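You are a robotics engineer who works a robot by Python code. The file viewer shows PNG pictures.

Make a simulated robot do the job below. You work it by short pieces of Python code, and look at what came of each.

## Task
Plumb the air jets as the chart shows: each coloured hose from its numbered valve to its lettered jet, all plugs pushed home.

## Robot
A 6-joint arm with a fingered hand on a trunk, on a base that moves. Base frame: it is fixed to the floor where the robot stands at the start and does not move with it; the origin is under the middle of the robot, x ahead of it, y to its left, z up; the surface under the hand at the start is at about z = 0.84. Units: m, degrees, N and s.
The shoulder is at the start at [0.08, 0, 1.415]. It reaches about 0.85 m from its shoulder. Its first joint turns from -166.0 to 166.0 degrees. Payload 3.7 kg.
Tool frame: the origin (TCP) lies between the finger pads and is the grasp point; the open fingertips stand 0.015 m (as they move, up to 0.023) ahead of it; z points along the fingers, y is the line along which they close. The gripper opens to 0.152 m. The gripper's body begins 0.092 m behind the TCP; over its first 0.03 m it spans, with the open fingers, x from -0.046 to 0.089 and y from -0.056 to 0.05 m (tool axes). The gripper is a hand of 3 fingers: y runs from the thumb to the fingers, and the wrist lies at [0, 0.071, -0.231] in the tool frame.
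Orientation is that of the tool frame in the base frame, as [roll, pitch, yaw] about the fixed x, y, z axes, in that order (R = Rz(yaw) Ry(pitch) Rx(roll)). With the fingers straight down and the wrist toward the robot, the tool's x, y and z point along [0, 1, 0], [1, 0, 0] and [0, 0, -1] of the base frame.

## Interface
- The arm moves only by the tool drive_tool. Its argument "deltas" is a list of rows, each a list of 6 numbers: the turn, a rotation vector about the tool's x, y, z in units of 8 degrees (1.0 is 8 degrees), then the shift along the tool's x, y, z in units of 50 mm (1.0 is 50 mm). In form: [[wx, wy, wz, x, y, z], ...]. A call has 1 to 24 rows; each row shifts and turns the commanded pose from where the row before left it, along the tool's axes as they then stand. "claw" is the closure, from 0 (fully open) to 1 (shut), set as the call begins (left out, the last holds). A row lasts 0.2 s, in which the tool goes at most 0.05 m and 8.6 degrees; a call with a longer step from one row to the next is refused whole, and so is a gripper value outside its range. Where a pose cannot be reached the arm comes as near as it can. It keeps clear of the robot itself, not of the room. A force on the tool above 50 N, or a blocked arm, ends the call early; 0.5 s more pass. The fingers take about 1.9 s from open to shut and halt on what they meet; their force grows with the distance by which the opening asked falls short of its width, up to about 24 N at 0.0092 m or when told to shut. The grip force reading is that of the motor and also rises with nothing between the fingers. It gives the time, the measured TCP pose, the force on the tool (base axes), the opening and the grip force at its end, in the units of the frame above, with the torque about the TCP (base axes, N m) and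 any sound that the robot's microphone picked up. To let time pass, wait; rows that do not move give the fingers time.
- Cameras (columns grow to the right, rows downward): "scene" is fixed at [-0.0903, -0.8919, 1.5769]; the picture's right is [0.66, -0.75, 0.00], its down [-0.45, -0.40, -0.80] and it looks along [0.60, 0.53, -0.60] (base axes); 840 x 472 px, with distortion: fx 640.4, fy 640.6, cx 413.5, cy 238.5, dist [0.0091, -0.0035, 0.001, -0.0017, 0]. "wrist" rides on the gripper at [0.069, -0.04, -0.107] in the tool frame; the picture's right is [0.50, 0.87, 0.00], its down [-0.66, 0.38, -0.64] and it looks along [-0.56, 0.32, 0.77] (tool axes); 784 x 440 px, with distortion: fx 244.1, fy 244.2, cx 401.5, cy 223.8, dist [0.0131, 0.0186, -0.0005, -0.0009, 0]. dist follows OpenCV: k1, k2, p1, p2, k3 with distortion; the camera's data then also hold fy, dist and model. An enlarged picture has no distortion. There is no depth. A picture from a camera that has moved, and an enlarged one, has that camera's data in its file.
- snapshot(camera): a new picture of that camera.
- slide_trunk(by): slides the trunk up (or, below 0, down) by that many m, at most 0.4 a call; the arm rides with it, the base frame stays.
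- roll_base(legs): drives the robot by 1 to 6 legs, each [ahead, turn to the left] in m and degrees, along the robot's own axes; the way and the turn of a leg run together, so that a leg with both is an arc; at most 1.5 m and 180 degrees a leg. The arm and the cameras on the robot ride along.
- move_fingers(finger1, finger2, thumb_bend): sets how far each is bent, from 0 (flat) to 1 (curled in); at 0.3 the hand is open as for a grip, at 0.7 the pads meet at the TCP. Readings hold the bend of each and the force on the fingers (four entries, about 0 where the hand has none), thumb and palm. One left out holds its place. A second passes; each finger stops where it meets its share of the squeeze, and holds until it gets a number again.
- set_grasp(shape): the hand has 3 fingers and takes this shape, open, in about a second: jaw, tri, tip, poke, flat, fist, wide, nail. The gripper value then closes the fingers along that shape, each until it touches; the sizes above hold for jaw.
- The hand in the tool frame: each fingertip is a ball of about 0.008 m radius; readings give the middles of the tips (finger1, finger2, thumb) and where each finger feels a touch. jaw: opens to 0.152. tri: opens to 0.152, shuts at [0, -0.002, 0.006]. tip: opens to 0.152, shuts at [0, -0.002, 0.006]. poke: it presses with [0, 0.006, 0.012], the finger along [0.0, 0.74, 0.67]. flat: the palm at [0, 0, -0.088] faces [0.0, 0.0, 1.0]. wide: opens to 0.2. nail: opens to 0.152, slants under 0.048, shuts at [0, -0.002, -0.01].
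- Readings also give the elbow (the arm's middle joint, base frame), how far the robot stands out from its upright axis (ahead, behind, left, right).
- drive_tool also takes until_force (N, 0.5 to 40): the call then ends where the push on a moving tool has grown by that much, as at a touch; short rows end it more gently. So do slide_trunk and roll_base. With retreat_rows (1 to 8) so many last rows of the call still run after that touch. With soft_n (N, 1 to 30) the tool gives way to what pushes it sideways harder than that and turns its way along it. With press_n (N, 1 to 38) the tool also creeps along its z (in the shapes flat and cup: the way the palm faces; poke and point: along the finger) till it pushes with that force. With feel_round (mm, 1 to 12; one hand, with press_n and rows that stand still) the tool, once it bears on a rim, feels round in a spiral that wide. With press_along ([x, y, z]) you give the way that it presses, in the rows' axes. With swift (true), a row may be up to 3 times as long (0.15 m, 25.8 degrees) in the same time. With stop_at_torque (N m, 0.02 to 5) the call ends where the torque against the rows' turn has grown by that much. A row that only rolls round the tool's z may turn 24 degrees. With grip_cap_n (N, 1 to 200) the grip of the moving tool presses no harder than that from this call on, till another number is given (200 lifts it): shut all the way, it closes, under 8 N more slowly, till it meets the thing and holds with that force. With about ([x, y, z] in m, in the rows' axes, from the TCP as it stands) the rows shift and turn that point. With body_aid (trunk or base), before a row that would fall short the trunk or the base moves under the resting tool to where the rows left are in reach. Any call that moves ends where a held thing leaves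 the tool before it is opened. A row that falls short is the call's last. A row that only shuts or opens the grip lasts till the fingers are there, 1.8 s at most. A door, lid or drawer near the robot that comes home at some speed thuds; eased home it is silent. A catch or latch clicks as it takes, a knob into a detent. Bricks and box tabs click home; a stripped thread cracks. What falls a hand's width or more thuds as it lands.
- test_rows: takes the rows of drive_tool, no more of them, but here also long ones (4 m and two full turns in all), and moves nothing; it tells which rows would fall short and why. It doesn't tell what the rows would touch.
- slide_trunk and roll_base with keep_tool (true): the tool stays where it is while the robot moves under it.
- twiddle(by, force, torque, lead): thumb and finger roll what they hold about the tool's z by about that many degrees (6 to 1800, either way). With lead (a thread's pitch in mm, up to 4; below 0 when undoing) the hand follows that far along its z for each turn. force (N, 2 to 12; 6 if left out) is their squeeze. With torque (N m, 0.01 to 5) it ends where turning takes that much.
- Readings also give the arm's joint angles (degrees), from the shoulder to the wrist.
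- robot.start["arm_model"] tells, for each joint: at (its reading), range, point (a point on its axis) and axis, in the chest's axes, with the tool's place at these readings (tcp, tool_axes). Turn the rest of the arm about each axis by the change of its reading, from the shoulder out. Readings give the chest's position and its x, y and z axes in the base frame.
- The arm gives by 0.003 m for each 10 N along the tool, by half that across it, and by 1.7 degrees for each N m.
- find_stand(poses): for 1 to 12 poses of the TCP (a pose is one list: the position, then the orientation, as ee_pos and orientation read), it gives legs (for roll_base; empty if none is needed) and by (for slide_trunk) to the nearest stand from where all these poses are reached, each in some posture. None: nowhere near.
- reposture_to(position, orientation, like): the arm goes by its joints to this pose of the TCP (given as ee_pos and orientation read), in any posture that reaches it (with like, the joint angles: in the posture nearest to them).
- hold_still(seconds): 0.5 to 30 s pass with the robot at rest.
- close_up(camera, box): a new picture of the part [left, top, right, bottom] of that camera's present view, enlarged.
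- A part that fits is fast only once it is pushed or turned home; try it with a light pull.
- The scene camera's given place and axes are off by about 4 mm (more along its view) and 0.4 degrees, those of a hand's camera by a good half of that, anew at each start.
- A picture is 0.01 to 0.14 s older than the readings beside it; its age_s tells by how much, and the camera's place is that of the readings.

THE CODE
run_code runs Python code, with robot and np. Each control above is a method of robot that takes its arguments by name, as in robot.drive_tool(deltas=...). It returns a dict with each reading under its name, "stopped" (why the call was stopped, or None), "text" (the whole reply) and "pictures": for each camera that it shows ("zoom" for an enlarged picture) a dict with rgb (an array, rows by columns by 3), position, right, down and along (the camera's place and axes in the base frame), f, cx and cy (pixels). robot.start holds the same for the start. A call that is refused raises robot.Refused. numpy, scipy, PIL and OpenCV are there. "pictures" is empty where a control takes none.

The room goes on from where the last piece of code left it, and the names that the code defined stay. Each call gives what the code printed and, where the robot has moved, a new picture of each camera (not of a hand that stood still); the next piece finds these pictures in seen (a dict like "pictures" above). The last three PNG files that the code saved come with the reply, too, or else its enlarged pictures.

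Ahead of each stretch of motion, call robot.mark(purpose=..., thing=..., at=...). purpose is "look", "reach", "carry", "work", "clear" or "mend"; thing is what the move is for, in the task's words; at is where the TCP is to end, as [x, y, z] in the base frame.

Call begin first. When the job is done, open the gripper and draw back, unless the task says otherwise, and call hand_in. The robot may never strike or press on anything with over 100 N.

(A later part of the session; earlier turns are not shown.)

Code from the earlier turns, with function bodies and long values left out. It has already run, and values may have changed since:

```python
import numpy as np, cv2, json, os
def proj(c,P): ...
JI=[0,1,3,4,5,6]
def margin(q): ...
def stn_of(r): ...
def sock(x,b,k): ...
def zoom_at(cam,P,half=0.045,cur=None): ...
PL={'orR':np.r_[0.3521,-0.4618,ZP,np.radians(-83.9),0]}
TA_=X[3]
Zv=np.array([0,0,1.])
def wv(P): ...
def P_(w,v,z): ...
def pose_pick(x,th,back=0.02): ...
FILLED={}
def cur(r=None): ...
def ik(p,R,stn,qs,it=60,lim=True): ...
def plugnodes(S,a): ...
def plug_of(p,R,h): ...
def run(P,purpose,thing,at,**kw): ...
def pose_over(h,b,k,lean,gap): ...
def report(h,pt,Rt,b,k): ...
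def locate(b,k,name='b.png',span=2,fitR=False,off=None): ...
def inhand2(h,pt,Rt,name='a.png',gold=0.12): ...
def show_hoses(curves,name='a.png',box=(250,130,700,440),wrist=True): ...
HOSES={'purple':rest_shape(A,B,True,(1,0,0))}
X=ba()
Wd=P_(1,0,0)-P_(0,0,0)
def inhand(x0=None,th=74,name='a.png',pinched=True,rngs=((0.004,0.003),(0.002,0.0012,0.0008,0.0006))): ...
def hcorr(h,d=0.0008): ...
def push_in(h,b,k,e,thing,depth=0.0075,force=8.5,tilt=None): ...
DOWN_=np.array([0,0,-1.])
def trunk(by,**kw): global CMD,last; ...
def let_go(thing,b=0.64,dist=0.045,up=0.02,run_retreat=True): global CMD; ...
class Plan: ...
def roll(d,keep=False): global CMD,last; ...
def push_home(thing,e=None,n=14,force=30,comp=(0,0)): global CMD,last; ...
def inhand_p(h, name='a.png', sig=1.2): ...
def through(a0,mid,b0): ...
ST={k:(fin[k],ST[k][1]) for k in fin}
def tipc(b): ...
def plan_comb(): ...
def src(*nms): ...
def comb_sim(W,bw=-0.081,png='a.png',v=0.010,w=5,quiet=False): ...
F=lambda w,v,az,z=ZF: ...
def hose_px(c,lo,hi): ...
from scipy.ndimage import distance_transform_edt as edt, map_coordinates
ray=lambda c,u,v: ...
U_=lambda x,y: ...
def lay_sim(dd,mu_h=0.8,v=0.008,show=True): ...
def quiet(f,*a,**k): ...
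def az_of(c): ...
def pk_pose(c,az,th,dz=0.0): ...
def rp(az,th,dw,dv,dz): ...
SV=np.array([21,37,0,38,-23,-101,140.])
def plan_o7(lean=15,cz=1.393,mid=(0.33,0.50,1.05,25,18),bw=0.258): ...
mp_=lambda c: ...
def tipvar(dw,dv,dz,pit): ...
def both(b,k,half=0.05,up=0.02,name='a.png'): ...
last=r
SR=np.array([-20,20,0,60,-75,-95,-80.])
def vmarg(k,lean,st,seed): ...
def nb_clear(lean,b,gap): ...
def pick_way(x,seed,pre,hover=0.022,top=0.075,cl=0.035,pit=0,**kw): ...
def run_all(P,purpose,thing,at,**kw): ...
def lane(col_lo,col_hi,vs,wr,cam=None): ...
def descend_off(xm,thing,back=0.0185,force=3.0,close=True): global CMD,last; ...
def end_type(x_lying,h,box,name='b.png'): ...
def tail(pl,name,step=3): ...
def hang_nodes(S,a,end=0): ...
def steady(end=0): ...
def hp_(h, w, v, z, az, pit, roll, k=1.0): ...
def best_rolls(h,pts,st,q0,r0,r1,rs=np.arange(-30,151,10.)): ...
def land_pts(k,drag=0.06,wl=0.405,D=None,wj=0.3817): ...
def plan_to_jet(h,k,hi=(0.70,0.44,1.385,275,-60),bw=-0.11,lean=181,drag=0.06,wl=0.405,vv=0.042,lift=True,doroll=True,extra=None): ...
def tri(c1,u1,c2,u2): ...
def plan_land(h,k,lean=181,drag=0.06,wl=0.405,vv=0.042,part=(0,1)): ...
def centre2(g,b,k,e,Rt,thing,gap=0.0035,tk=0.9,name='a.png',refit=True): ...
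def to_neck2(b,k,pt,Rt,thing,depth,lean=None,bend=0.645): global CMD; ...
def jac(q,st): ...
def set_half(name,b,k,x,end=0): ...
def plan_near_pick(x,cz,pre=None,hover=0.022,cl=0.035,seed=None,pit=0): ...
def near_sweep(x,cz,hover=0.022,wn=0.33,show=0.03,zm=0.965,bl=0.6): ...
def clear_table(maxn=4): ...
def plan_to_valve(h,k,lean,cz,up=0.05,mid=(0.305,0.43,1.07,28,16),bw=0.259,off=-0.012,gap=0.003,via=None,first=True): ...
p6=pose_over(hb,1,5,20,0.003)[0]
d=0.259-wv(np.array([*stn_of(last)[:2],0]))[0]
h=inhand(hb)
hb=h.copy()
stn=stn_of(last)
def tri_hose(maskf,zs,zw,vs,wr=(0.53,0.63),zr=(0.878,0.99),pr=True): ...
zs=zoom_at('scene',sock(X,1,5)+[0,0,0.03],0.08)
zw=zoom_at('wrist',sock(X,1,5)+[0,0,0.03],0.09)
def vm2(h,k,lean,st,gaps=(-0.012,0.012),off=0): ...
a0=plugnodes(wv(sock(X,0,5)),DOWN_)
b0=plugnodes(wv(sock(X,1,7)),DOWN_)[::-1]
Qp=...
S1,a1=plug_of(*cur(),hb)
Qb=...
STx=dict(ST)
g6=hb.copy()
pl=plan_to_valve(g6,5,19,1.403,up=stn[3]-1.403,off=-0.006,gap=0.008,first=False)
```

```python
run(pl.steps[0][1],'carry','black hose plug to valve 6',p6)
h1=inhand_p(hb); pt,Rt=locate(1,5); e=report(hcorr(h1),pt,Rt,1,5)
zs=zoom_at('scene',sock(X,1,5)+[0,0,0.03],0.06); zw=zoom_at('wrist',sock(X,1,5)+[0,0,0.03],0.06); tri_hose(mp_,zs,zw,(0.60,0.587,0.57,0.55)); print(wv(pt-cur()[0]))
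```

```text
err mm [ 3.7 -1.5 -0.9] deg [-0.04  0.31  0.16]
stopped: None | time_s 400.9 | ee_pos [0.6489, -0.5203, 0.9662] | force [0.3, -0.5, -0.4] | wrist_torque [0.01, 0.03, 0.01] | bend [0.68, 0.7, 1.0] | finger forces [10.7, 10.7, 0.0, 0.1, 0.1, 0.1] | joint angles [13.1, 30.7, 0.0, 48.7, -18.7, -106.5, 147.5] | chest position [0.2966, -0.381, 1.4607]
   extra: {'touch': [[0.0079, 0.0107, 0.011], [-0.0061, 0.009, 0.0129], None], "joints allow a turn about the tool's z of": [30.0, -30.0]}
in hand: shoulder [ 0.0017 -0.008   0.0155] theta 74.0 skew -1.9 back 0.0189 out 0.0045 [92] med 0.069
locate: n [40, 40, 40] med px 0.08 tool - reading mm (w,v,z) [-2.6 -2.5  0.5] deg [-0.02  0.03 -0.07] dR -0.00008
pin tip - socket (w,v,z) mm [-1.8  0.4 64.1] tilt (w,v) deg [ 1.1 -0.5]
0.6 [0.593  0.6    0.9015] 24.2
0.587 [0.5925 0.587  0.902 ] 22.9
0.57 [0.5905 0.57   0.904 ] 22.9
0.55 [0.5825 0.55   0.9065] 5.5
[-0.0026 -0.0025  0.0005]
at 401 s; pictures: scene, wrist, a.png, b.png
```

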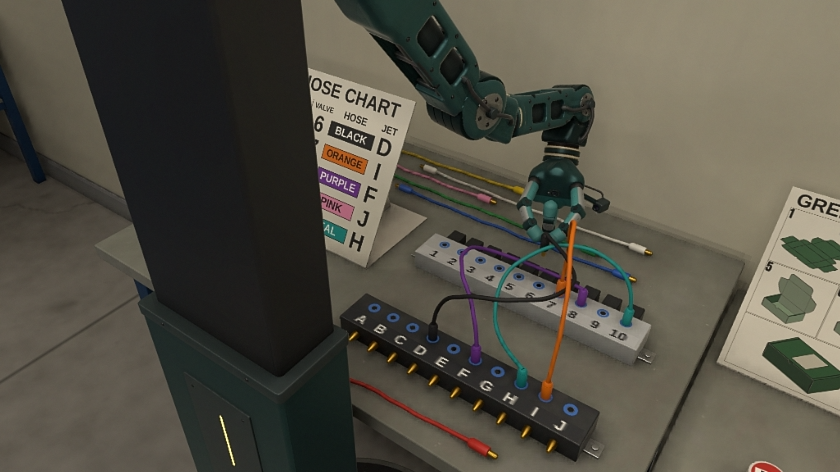

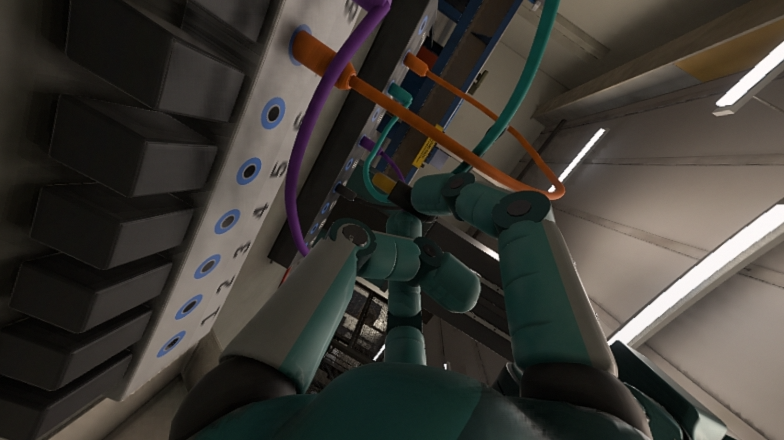

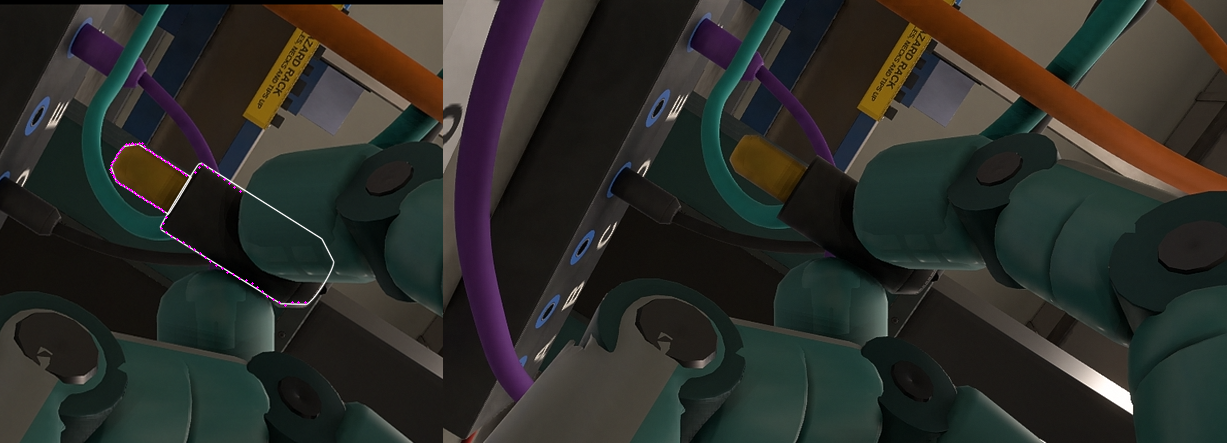

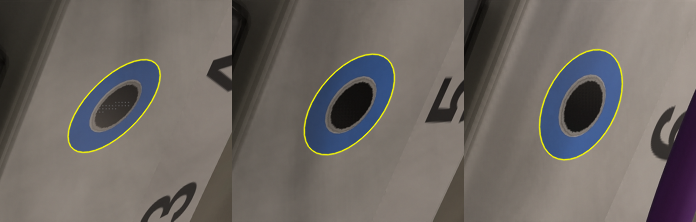

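```python
trunk(-0.057); pt,Rt=locate(1,5); h2=inhand2(h1,pt,Rt,name='b.png'); e=report(h2,pt,Rt,1,5); h1=inhand_p(h1,name='c.png'); e1=report(hcorr(h1),pt,Rt,1,5); zs,zw=both(1,5,half=0.04,up=0.02)
```

```text
stopped: None | time_s 402.2 | ee_pos [0.6487, -0.5185, 0.9085] | force [0.1, 0.7, 0.1] | joint angles [13.1, 30.5, 0.0, 49.1, -18.7, -106.6, 147.4] | chest position [0.2964, -0.3817, 1.4035]
   extra: {'touch': [[0.0081, 0.0098, 0.0105], [-0.006, 0.0093, 0.0124], None]}
locate: n [0, 18, 40] med px 0.06 tool - reading mm (w,v,z) [-3.1 -1.2  1. ] deg [ 0.01 -0.05  0.02] dR -0.00008
two views: shoulder [ 0.002  -0.0085  0.0148] theta 72.9 skew -0.6 x 0.0022 [86, 65] med 0.154
pin tip - socket (w,v,z) mm [-2.2  0.2  6.6] tilt (w,v) deg [0.6 0.9]
in hand: shoulder [ 0.0017 -0.0086  0.0157] theta 74.0 skew -1.7 back 0.0195 out 0.0045 [82] med 0.157
pin tip - socket (w,v,z) mm [-2.1 -0.   6.3] tilt (w,v) deg [ 1.2 -0.4]
at 403 s; pictures: scene, wrist, b.png, c.png, a.png
```

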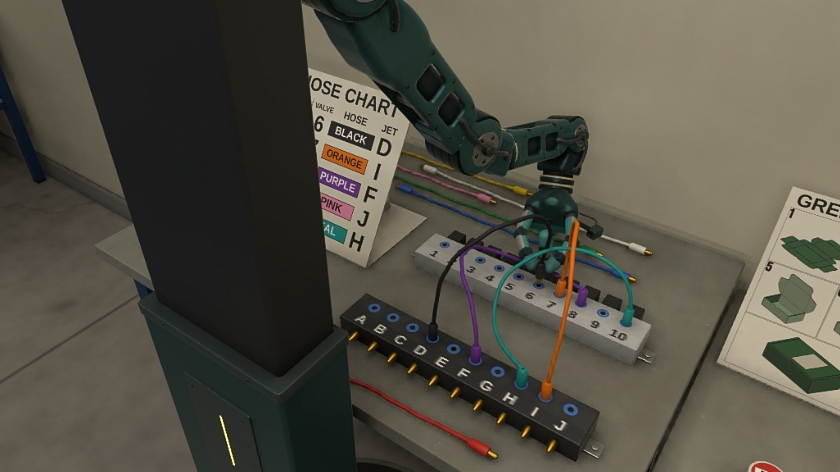

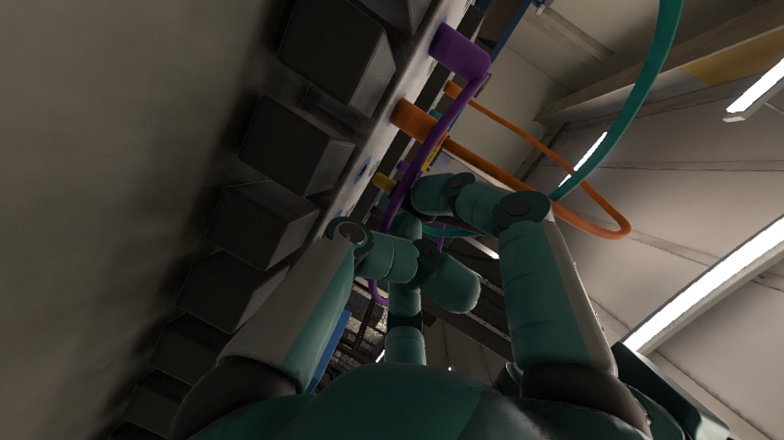

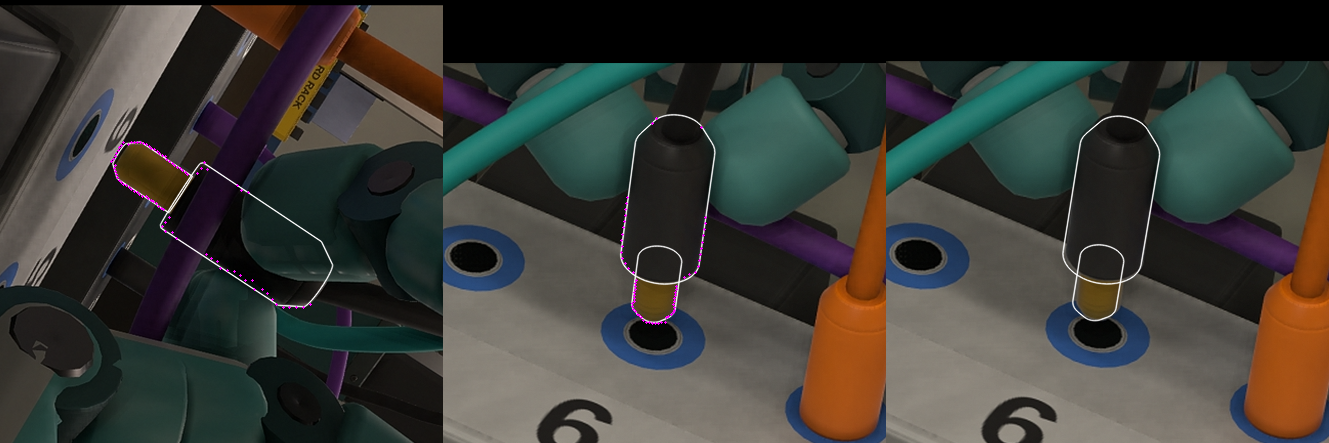

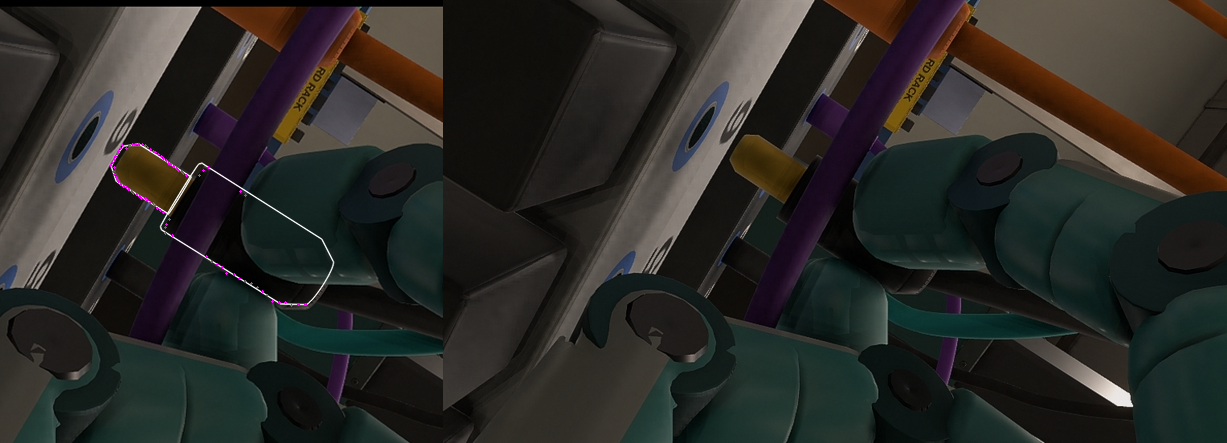

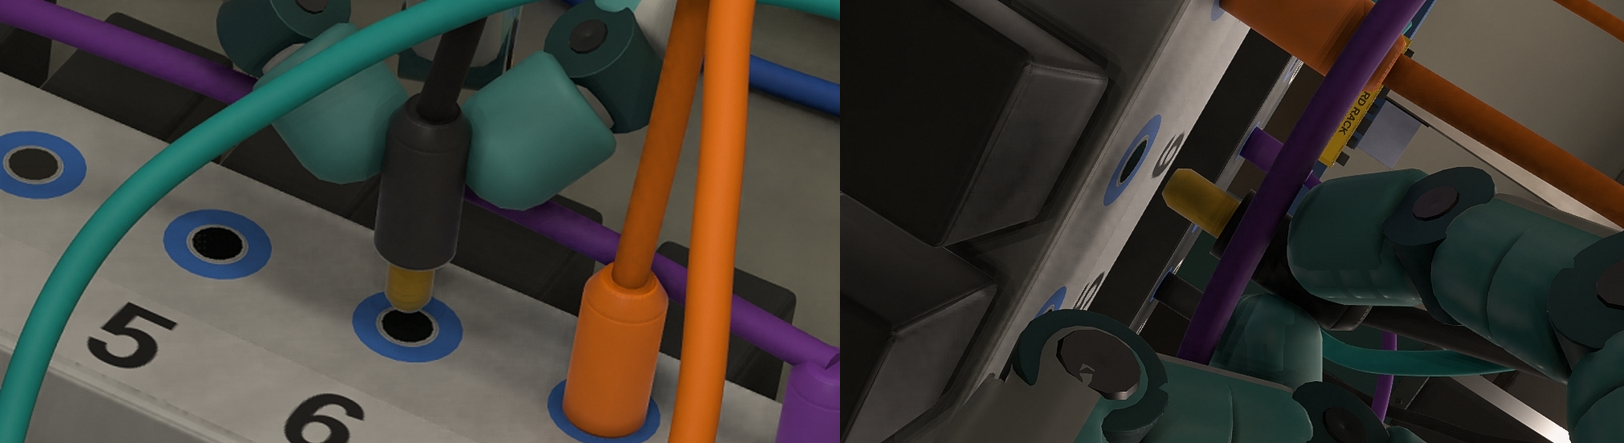

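```python
g=0.5*(h2+hcorr(h1)); e=0.5*(e+e1)
e,pt,Rt,_=centre2(g,1,5,e,Rt,'black hose plug into valve 6',gap=0.003,tk=0,refit=False)
```

```text
err mm [ 0.4 -1.  -0.6] deg [ 0.   0.  -0.1]
stopped: None | time_s 403.3 | ee_pos [0.6512, -0.5192, 0.9045] | force [0.6, 0.1, -1.1] | wrist_torque [-0.04, -0.03, 0.02] | bend [0.68, 0.7, 1.0] | finger forces [10.6, 10.6, 0.0, 0.0, 0.0, 0.0] | joint angles [13.0, 31.4, 0.0, 46.5, -18.5, -105.0, 148.0] | chest position [0.2966, -0.3818, 1.4035]
   extra: {'touch': [[0.0073, 0.01, 0.0107], [-0.0056, 0.0083, 0.0121], None], "joints allow a turn about the tool's z of": [30.0, -30.0]}
locate: n [0, 12, 40] med px 0.08 tool - reading mm (w,v,z) [-3.5 -1.9  1.1] deg [-0.02 -0.02  0.14] dR -0.00005
pin tip - socket (w,v,z) mm [-0.2  0.4  2.5] tilt (w,v) deg [0.9 0.3]
at 403 s; pictures: scene, wrist, b.png
```

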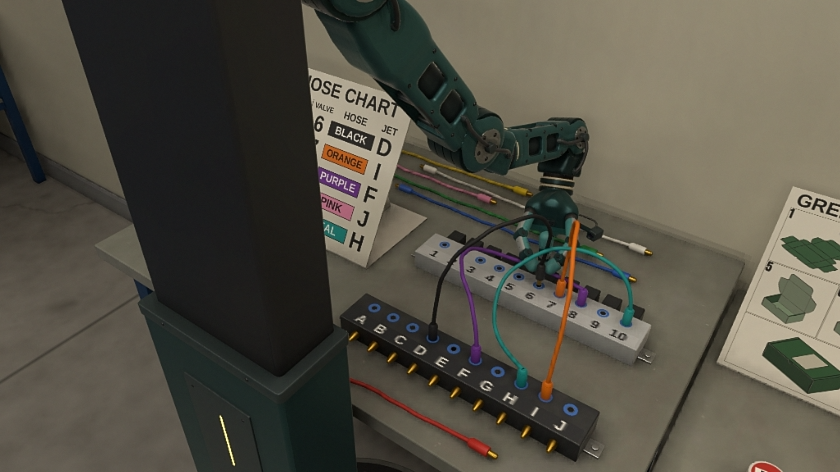

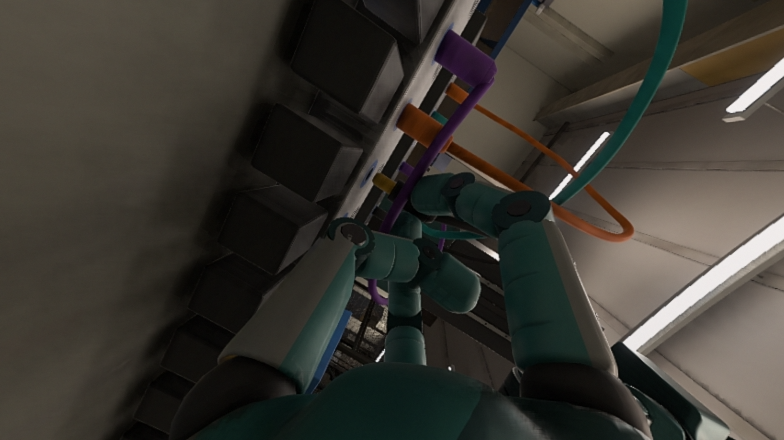

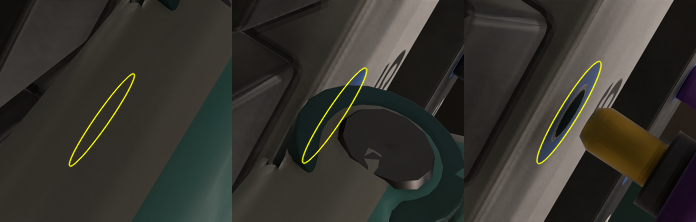

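```python
OFF=(pt-cur()[0],Rt@cur()[1].T)
push_in(g,1,5,e,'black hose plug into valve 6',depth=0.009,force=7)
pt,Rt=cur()[0]+OFF[0],OFF[1]@cur()[1]; h2=inhand2(g,pt,Rt,name='b.png'); e=report(h2,pt,Rt,1,5); zs,zw=both(1,5,half=0.035,up=0.015)
```

```text
err mm [-0.6 -0.6  1.6] deg [-0.05 -0.13  0.  ]
stopped: None | time_s 405.2 | ee_pos [0.6503, -0.5184, 0.8952] | force [0.7, 0.7, 2.8] | wrist_torque [-0.03, 0.05, 0.03] | bend [0.69, 0.7, 1.0] | finger forces [9.3, 9.0, 0.1, 0.1, 0.0, 0.1] | joint angles [12.9, 32.7, 0.0, 42.0, -18.3, -102.0, 149.2] | chest position [0.2963, -0.3816, 1.4035]
   extra: {'touch': [[0.0072, 0.0088, 0.0112], [-0.0062, 0.0075, 0.0103], None], "joints allow a turn about the tool's z of": [30.0, -20.0]}
  went down mm 9.3 => depth about 6.8
two views: shoulder [ 0.0029 -0.0072  0.0139] theta 75.7 skew 0.8 x 0.0026 [56, 41] med 0.180
pin tip - socket (w,v,z) mm [ 0.4  0.3 -5.1] tilt (w,v) deg [3.8 1.5]
at 405 s; pictures: scene, wrist, b.png, a.png
```

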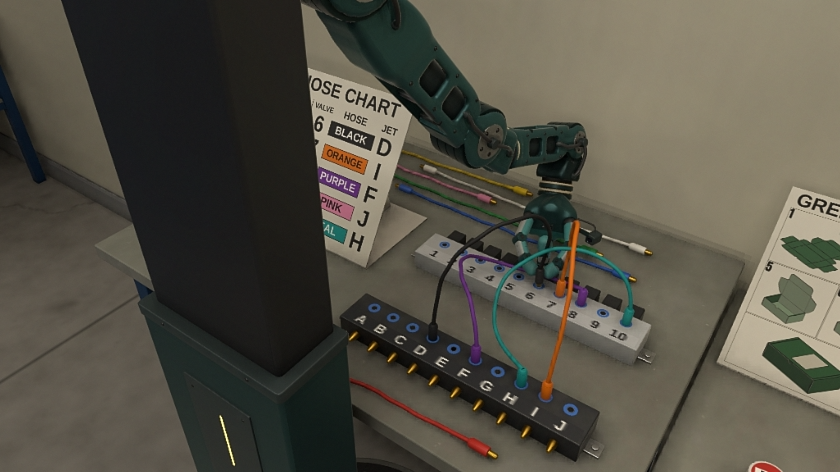

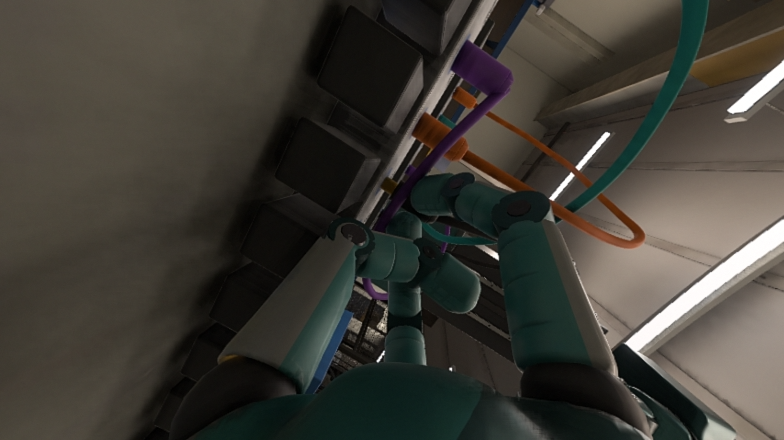

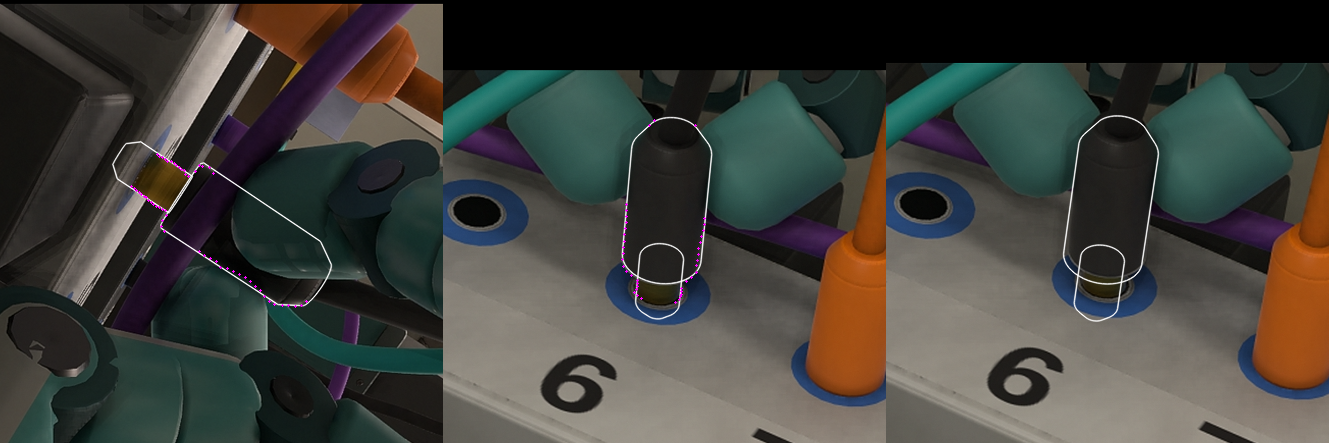

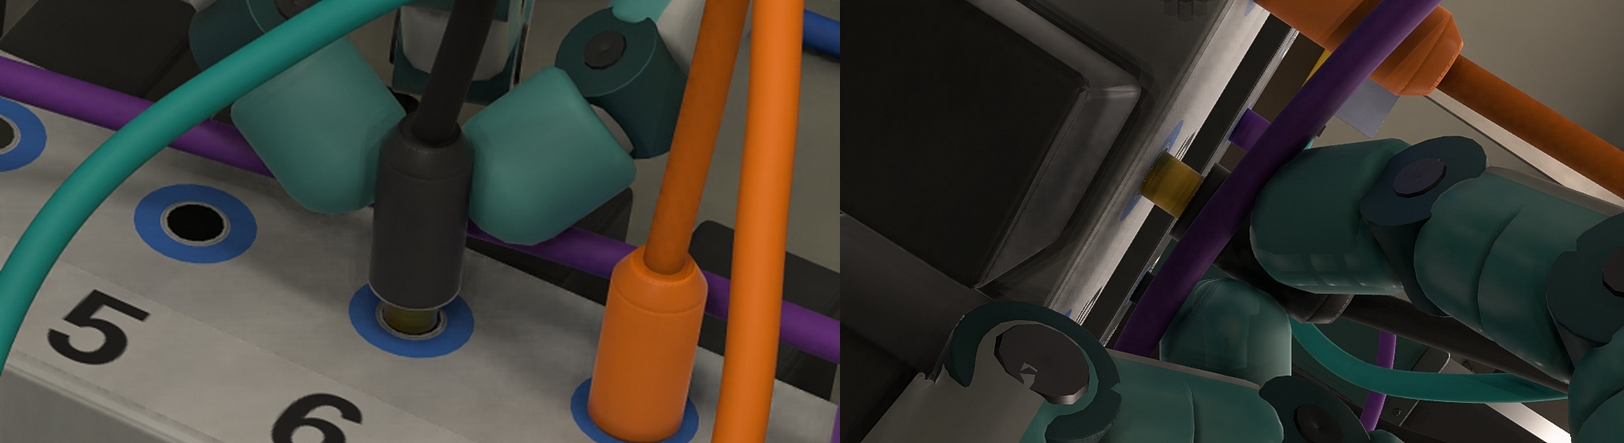

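```python
e=to_neck2(1,5,pt,Rt,'black hose plug in valve 6',0.0056); zs,zw=both(1,5,half=0.035,up=0.025)
```

```text
stopped: None | time_s 406.5 | ee_pos [0.65, -0.5194, 0.8943] | force [0.6, -0.3, -0.6] | bend [0.64, 0.64, 1.0] | finger forces [0.0, 0.0, 0.0, 0.0, 0.2, 0.1]
   extra: {'mean force': [0.08, -0.03, 0.59]}
  shift (w,v,z) mm [-3.6  3.7 21.2] turn 2.3
  err mm [-0.7 -0.8  0.5] deg [ 0.11 -0.06 -0.27]
stopped: None | time_s 407.6 | ee_pos [0.6459, -0.5241, 0.9159] | force [0.2, 0.1, 0.4] | wrist_torque [0.0, -0.02, -0.02] | bend [0.64, 0.64, 1.0] | finger forces [0.1, 0.1, 0.0, 0.0, 0.0, 0.0] | joint angles [13.8, 31.0, 0.0, 48.8, -18.7, -108.3, 145.5] | chest position [0.2964, -0.3815, 1.4035]
   extra: {"joints allow a turn about the tool's z of": [30.0, -30.0]}
locate: n [16, 40, 34] med px 0.07 tool - reading mm (w,v,z) [-2.3 -2.4  0.6] deg [-0.18 -0.02  0.08] dR -0.00008
NECK - socket mm [ 0.4  0.2 43.2]
at 408 s; pictures: scene, wrist, b.png, a.png
```

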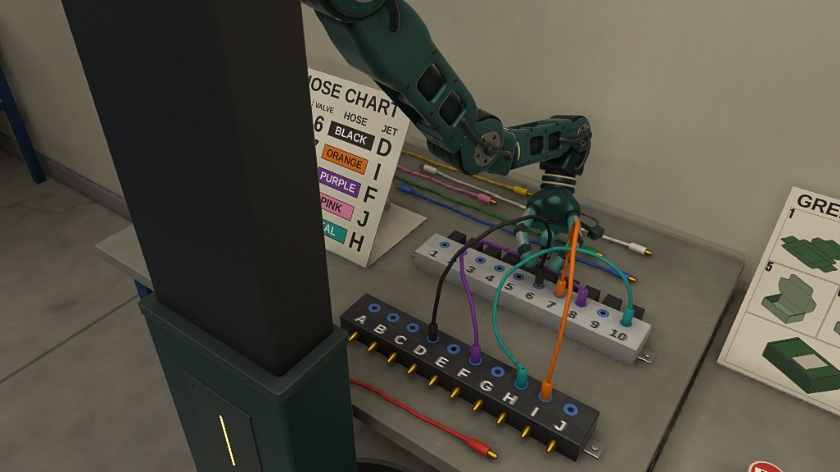

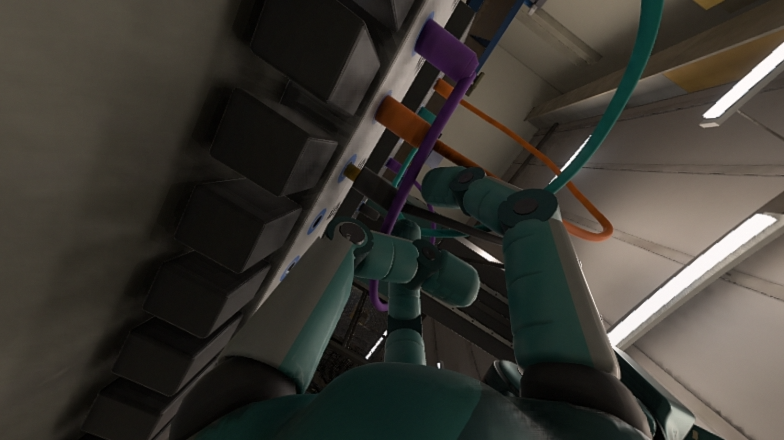

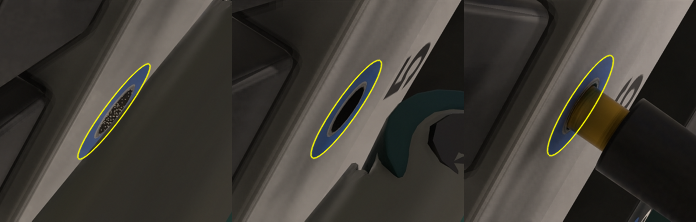

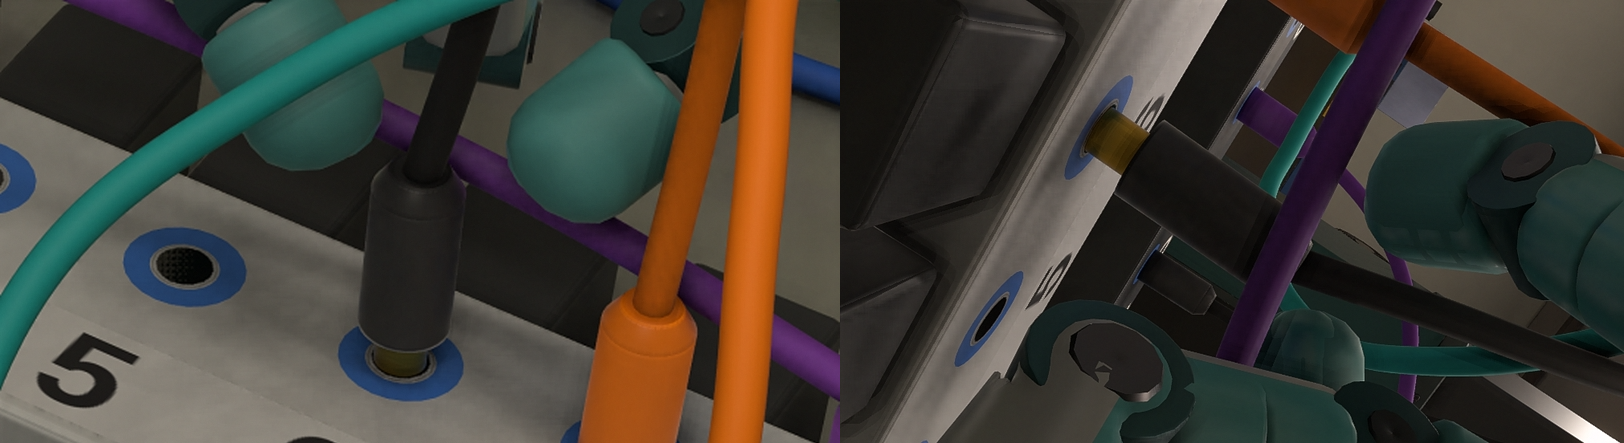

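```python
r=push_home('black hose plug in valve 6',e,n=14,force=28)
zs,zw=both(1,5)
```

```text
stopped: None | time_s 408.6 | ee_pos [0.6456, -0.5243, 0.9159] | force [-0.7, -0.2, 0.2] | bend [0.7, 0.7, 1.0] | finger forces [0.6, 0.3, 0.1, 0.1, 0.1, 0.0]
   extra: {'mean force': [-0.46, -0.28, 0.64], 'touch': [[0.0057, -0.0009, 0.0043], [-0.0041, -0.0009, 0.0053], None]}
  err mm [-1.   0.4 14. ] deg [-0.33  0.17 -0.37]
stopped: stopped in row 14: the force on the tool changed by as much as was asked; the commanded pose now lies on the row's line, as far along as the tool got | time_s 411.9 | ee_pos [0.6453, -0.5227, 0.9024] | force [-2.4, -0.1, 6.4] | wrist_torque [-0.04, 0.05, 0.01] | bend [0.7, 0.69, 1.0] | finger forces [9.0, 9.6, 0.0, 0.1, 0.1, 0.0] | joint angles [13.7, 33.2, 0.0, 41.2, -18.4, -103.5, 147.5] | chest position [0.2953, -0.3816, 1.4027]
   extra: {'touch': [[0.0058, 0.003, 0.0039], [-0.0054, 0.0039, 0.0036], None], "joints allow a turn about the tool's z of": [30.0, -20.0], 'heard': 'snap', 'stopped in row 14': "the force on the tool changed by as much as was asked; the commanded pose now lies on the row's line, as far along as the tool got"}
SOUND: ['heard: snap']
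at 412 s; pictures: scene, wrist, a.png
```

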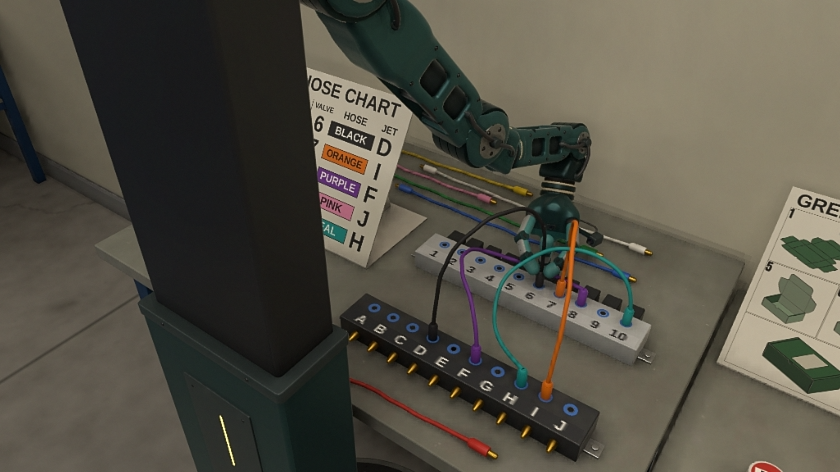

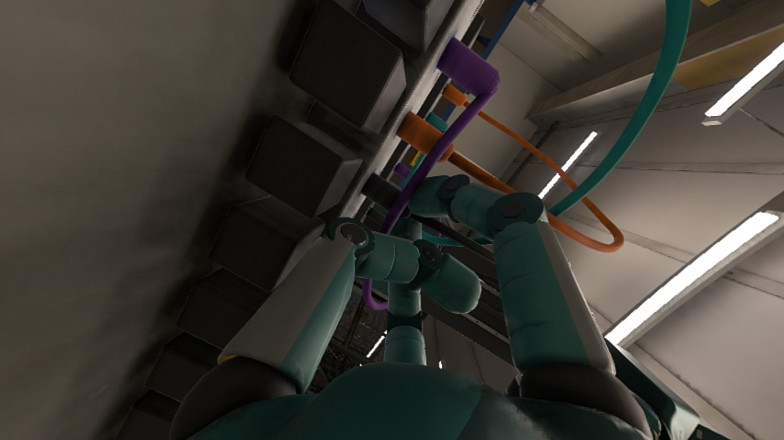

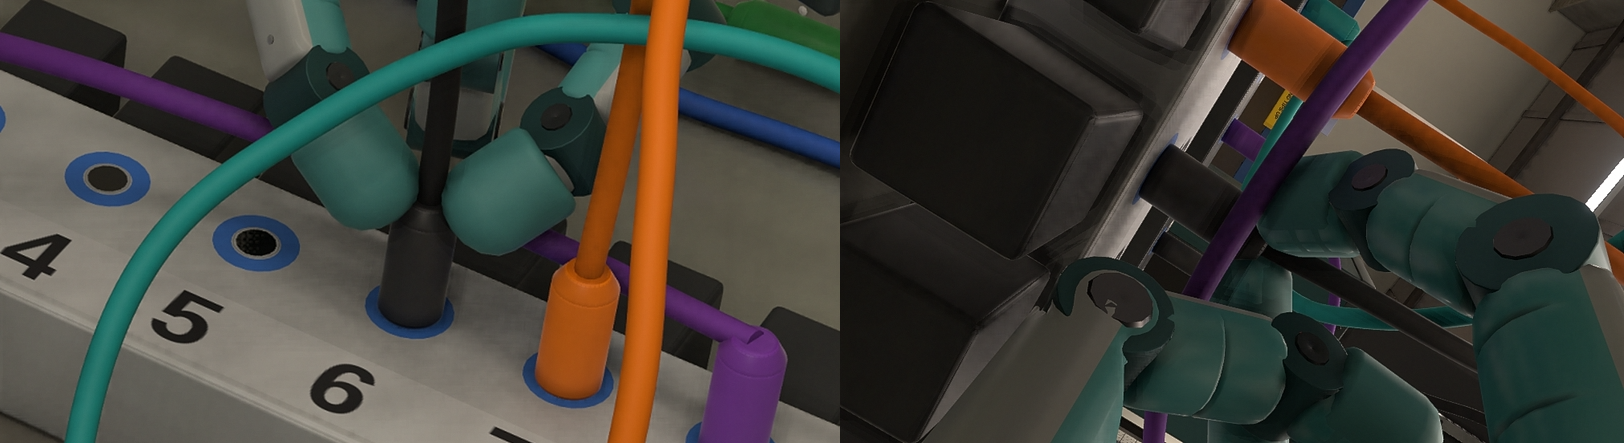

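```python
let_go('black hose plug in valve 6',run_retreat=False)
FILLED[(1,5)]='black'
print(FILLED)
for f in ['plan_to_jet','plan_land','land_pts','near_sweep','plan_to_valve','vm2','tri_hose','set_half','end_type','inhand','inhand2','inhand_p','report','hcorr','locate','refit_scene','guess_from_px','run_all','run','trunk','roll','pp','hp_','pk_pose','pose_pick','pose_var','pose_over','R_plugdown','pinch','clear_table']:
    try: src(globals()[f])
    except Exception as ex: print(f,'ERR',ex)
print({k:np.round(v,3) for k,v in PL.items()})
print(list(HOSES.keys()),list(ST.keys()))
```

```text
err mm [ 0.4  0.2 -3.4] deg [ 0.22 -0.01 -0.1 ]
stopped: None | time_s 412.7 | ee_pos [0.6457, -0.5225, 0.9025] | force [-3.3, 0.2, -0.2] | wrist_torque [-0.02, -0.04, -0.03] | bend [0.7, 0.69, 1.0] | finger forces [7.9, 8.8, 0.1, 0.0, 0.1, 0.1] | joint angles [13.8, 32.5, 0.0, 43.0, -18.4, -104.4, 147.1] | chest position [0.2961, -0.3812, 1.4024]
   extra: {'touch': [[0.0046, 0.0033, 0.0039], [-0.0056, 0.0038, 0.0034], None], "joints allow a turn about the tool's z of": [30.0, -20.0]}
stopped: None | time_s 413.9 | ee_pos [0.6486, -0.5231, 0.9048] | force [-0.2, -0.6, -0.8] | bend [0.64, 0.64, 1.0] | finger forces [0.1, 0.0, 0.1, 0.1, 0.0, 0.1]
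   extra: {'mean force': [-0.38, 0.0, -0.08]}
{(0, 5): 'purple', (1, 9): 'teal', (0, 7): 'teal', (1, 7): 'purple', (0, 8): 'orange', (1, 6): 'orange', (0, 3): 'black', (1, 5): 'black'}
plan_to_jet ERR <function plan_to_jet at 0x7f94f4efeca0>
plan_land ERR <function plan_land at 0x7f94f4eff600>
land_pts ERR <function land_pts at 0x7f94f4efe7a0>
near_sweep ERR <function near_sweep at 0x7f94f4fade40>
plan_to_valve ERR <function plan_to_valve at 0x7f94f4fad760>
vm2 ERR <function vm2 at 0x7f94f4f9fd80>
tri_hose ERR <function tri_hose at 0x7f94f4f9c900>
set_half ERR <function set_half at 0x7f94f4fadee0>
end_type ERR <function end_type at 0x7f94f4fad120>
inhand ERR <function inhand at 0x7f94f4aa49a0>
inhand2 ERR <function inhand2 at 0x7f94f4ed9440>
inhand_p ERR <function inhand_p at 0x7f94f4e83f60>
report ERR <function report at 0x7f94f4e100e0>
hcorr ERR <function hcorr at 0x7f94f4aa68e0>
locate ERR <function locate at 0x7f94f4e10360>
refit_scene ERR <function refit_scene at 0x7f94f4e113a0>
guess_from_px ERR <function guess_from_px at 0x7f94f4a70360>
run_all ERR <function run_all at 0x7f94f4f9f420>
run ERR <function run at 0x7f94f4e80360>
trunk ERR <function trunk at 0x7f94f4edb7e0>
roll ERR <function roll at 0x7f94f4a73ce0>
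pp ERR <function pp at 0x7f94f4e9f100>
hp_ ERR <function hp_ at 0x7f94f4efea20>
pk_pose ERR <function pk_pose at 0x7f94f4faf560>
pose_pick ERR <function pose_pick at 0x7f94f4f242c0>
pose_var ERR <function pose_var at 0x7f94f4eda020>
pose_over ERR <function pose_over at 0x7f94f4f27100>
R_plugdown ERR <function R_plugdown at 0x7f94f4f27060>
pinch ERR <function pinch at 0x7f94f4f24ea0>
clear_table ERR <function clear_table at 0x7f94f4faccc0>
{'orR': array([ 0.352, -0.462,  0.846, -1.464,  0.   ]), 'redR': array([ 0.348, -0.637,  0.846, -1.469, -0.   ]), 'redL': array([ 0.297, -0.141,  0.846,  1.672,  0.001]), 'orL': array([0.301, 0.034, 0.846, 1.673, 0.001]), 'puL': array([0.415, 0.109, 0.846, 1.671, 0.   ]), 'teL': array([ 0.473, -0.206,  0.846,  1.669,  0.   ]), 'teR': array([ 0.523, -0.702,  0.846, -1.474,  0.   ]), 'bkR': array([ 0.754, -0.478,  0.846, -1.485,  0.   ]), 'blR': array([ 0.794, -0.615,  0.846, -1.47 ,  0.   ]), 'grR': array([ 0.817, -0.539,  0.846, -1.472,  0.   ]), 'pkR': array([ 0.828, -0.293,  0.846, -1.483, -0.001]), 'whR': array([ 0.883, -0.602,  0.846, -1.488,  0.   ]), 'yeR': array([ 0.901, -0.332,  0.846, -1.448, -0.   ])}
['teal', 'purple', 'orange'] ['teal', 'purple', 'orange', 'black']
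at 414 s; pictures: scene, wrist
```

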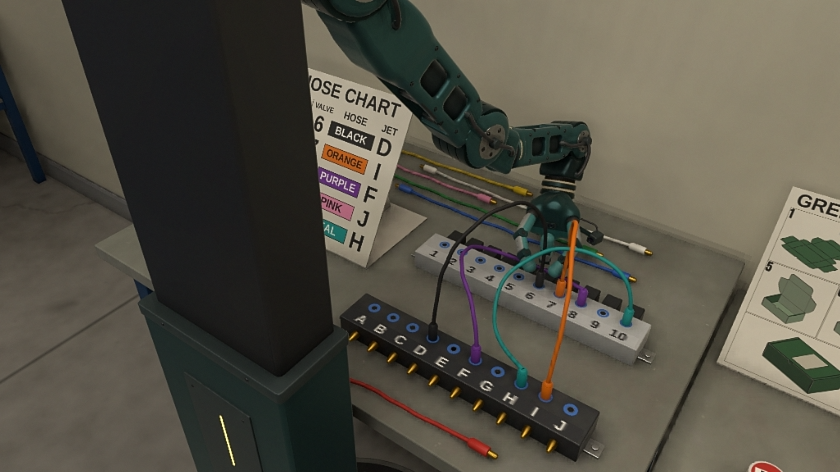

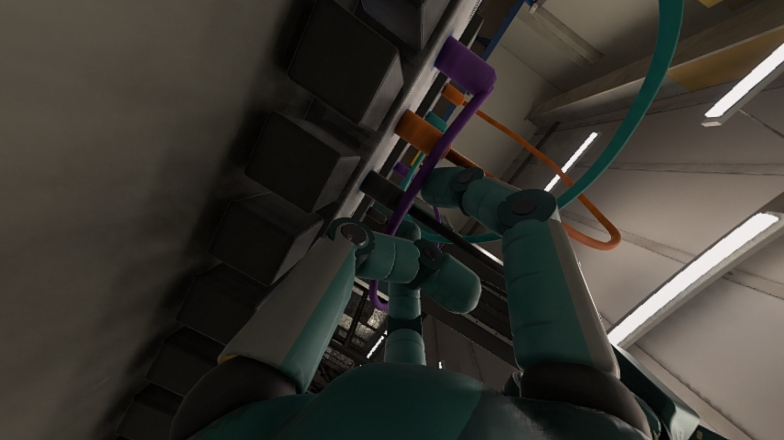

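```python
for n in HOSES: print(n,np.round(HOSES[n][::3],3).tolist())
print(np.round(ST['black'][0][::3],3).tolist(),ST['black'][1], {n:ST[n][1] for n in ST})
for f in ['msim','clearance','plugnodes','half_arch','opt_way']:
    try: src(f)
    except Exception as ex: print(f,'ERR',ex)
show_hoses([(HOSES['teal'],(255,255,0)),(HOSES['purple'],(255,255,0)),(HOSES['orange'],(255,255,0))])
```

```text
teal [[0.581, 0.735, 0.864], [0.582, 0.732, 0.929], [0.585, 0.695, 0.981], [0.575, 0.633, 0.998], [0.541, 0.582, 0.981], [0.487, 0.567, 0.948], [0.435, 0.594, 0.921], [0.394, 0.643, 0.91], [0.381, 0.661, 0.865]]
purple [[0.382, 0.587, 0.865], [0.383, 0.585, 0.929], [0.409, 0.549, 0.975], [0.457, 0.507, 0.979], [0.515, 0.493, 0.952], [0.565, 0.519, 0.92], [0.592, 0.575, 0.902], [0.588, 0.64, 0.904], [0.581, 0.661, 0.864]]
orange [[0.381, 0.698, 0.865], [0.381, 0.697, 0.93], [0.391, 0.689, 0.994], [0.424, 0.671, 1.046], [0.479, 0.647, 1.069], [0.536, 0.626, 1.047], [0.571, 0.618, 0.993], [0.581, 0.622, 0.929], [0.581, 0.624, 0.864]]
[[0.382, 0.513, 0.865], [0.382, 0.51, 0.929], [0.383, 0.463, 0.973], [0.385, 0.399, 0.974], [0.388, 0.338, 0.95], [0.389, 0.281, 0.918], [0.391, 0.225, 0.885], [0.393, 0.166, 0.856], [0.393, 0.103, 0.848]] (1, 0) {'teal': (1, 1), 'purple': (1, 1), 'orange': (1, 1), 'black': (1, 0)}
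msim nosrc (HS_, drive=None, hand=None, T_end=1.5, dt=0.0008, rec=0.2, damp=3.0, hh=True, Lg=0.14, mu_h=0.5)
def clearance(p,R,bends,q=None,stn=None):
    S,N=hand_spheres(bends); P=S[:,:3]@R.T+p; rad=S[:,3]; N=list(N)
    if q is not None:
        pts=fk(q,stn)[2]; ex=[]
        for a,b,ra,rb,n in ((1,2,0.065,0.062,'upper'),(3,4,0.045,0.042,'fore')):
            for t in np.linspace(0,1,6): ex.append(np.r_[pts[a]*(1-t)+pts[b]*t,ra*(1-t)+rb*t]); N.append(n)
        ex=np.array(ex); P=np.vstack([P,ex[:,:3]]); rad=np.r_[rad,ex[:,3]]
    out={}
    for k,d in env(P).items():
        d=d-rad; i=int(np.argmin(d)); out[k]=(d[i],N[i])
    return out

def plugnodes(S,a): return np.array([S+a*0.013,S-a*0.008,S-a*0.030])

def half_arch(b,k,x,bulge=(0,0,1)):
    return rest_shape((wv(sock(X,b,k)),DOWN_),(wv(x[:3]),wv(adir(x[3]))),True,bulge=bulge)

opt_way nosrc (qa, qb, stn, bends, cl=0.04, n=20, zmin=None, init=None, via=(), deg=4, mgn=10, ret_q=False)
at 414 s; pictures: a.png
```

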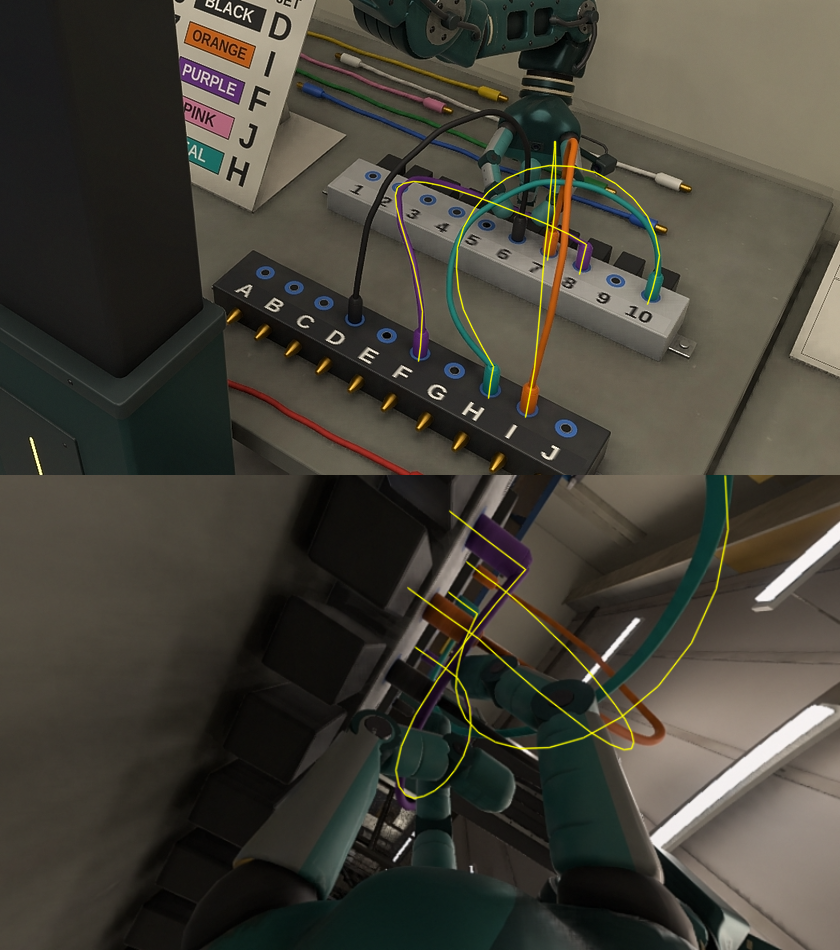

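```python
a0=plugnodes(wv(sock(X,0,3)),DOWN_); b0=plugnodes(wv(sock(X,1,5)),DOWN_)[::-1]
Qb=through(a0,np.array([[0.385,0.516,0.97],[0.42,0.535,1.04],[0.48,0.562,1.067],[0.54,0.582,1.04],[0.577,0.588,0.97]]),b0)
HOSES['black']=Qb; ST['black']=(Qb,(1,1))
show_hoses([(Qb,(255,255,0))],name='b.png')
x=PL['whR']; print(wv(x[:3]),np.degrees(x[3]-TA_))
st=list(stn_of(last)); print(st)
for cz in (1.40,1.38,1.36,1.34):
    st[3]=cz; o=[]
    for dz in (0,0.022,0.075):
        pk_,Rk_=pose_pick(x,74,0.0185); q,e_=ik(pk_+[0,0,dz],Rk_,tuple(st),SR,lim=False); o.append((round(margin(q)),np.round(q[JI]).astype(int).tolist(),round(e_,4)))
    print(cz,o)
print([m for m in dir(Plan) if not m.startswith('_')])
```

```text
len 0.431
[0.8162 0.6898 0.8461] -91.15793208969247
[0.2966, -0.3809, np.float64(5.577761027602249), 1.4025]
1.4 [(12, [16, 50, 14, -63, -64, -74], np.float64(0.0137)), (34, [16, 42, 36, -58, -71, -88], np.float64(0.0)), (35, [16, 38, 55, -55, -80, -101], np.float64(0.0))]
1.38 [(33, [16, 42, 35, -58, -71, -87], np.float64(0.0)), (40, [16, 40, 45, -56, -75, -94], np.float64(0.0)), (33, [16, 38, 60, -54, -82, -105], np.float64(0.0))]
1.36 [(41, [16, 40, 44, -56, -74, -93], np.float64(0.0)), (37, [16, 39, 51, -55, -78, -98], np.float64(0.0)), (30, [16, 38, 64, -54, -85, -108], np.float64(0.0))]
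1.34 [(37, [16, 39, 51, -55, -78, -98], np.float64(0.0)), (34, [16, 38, 57, -54, -81, -102], np.float64(0.0)), (28, [16, 39, 67, -53, -87, -111], np.float64(0.0))]
['arm', 'roll', 'show', 'sim', 'trunk', 'way']
at 414 s; pictures: b.png
```

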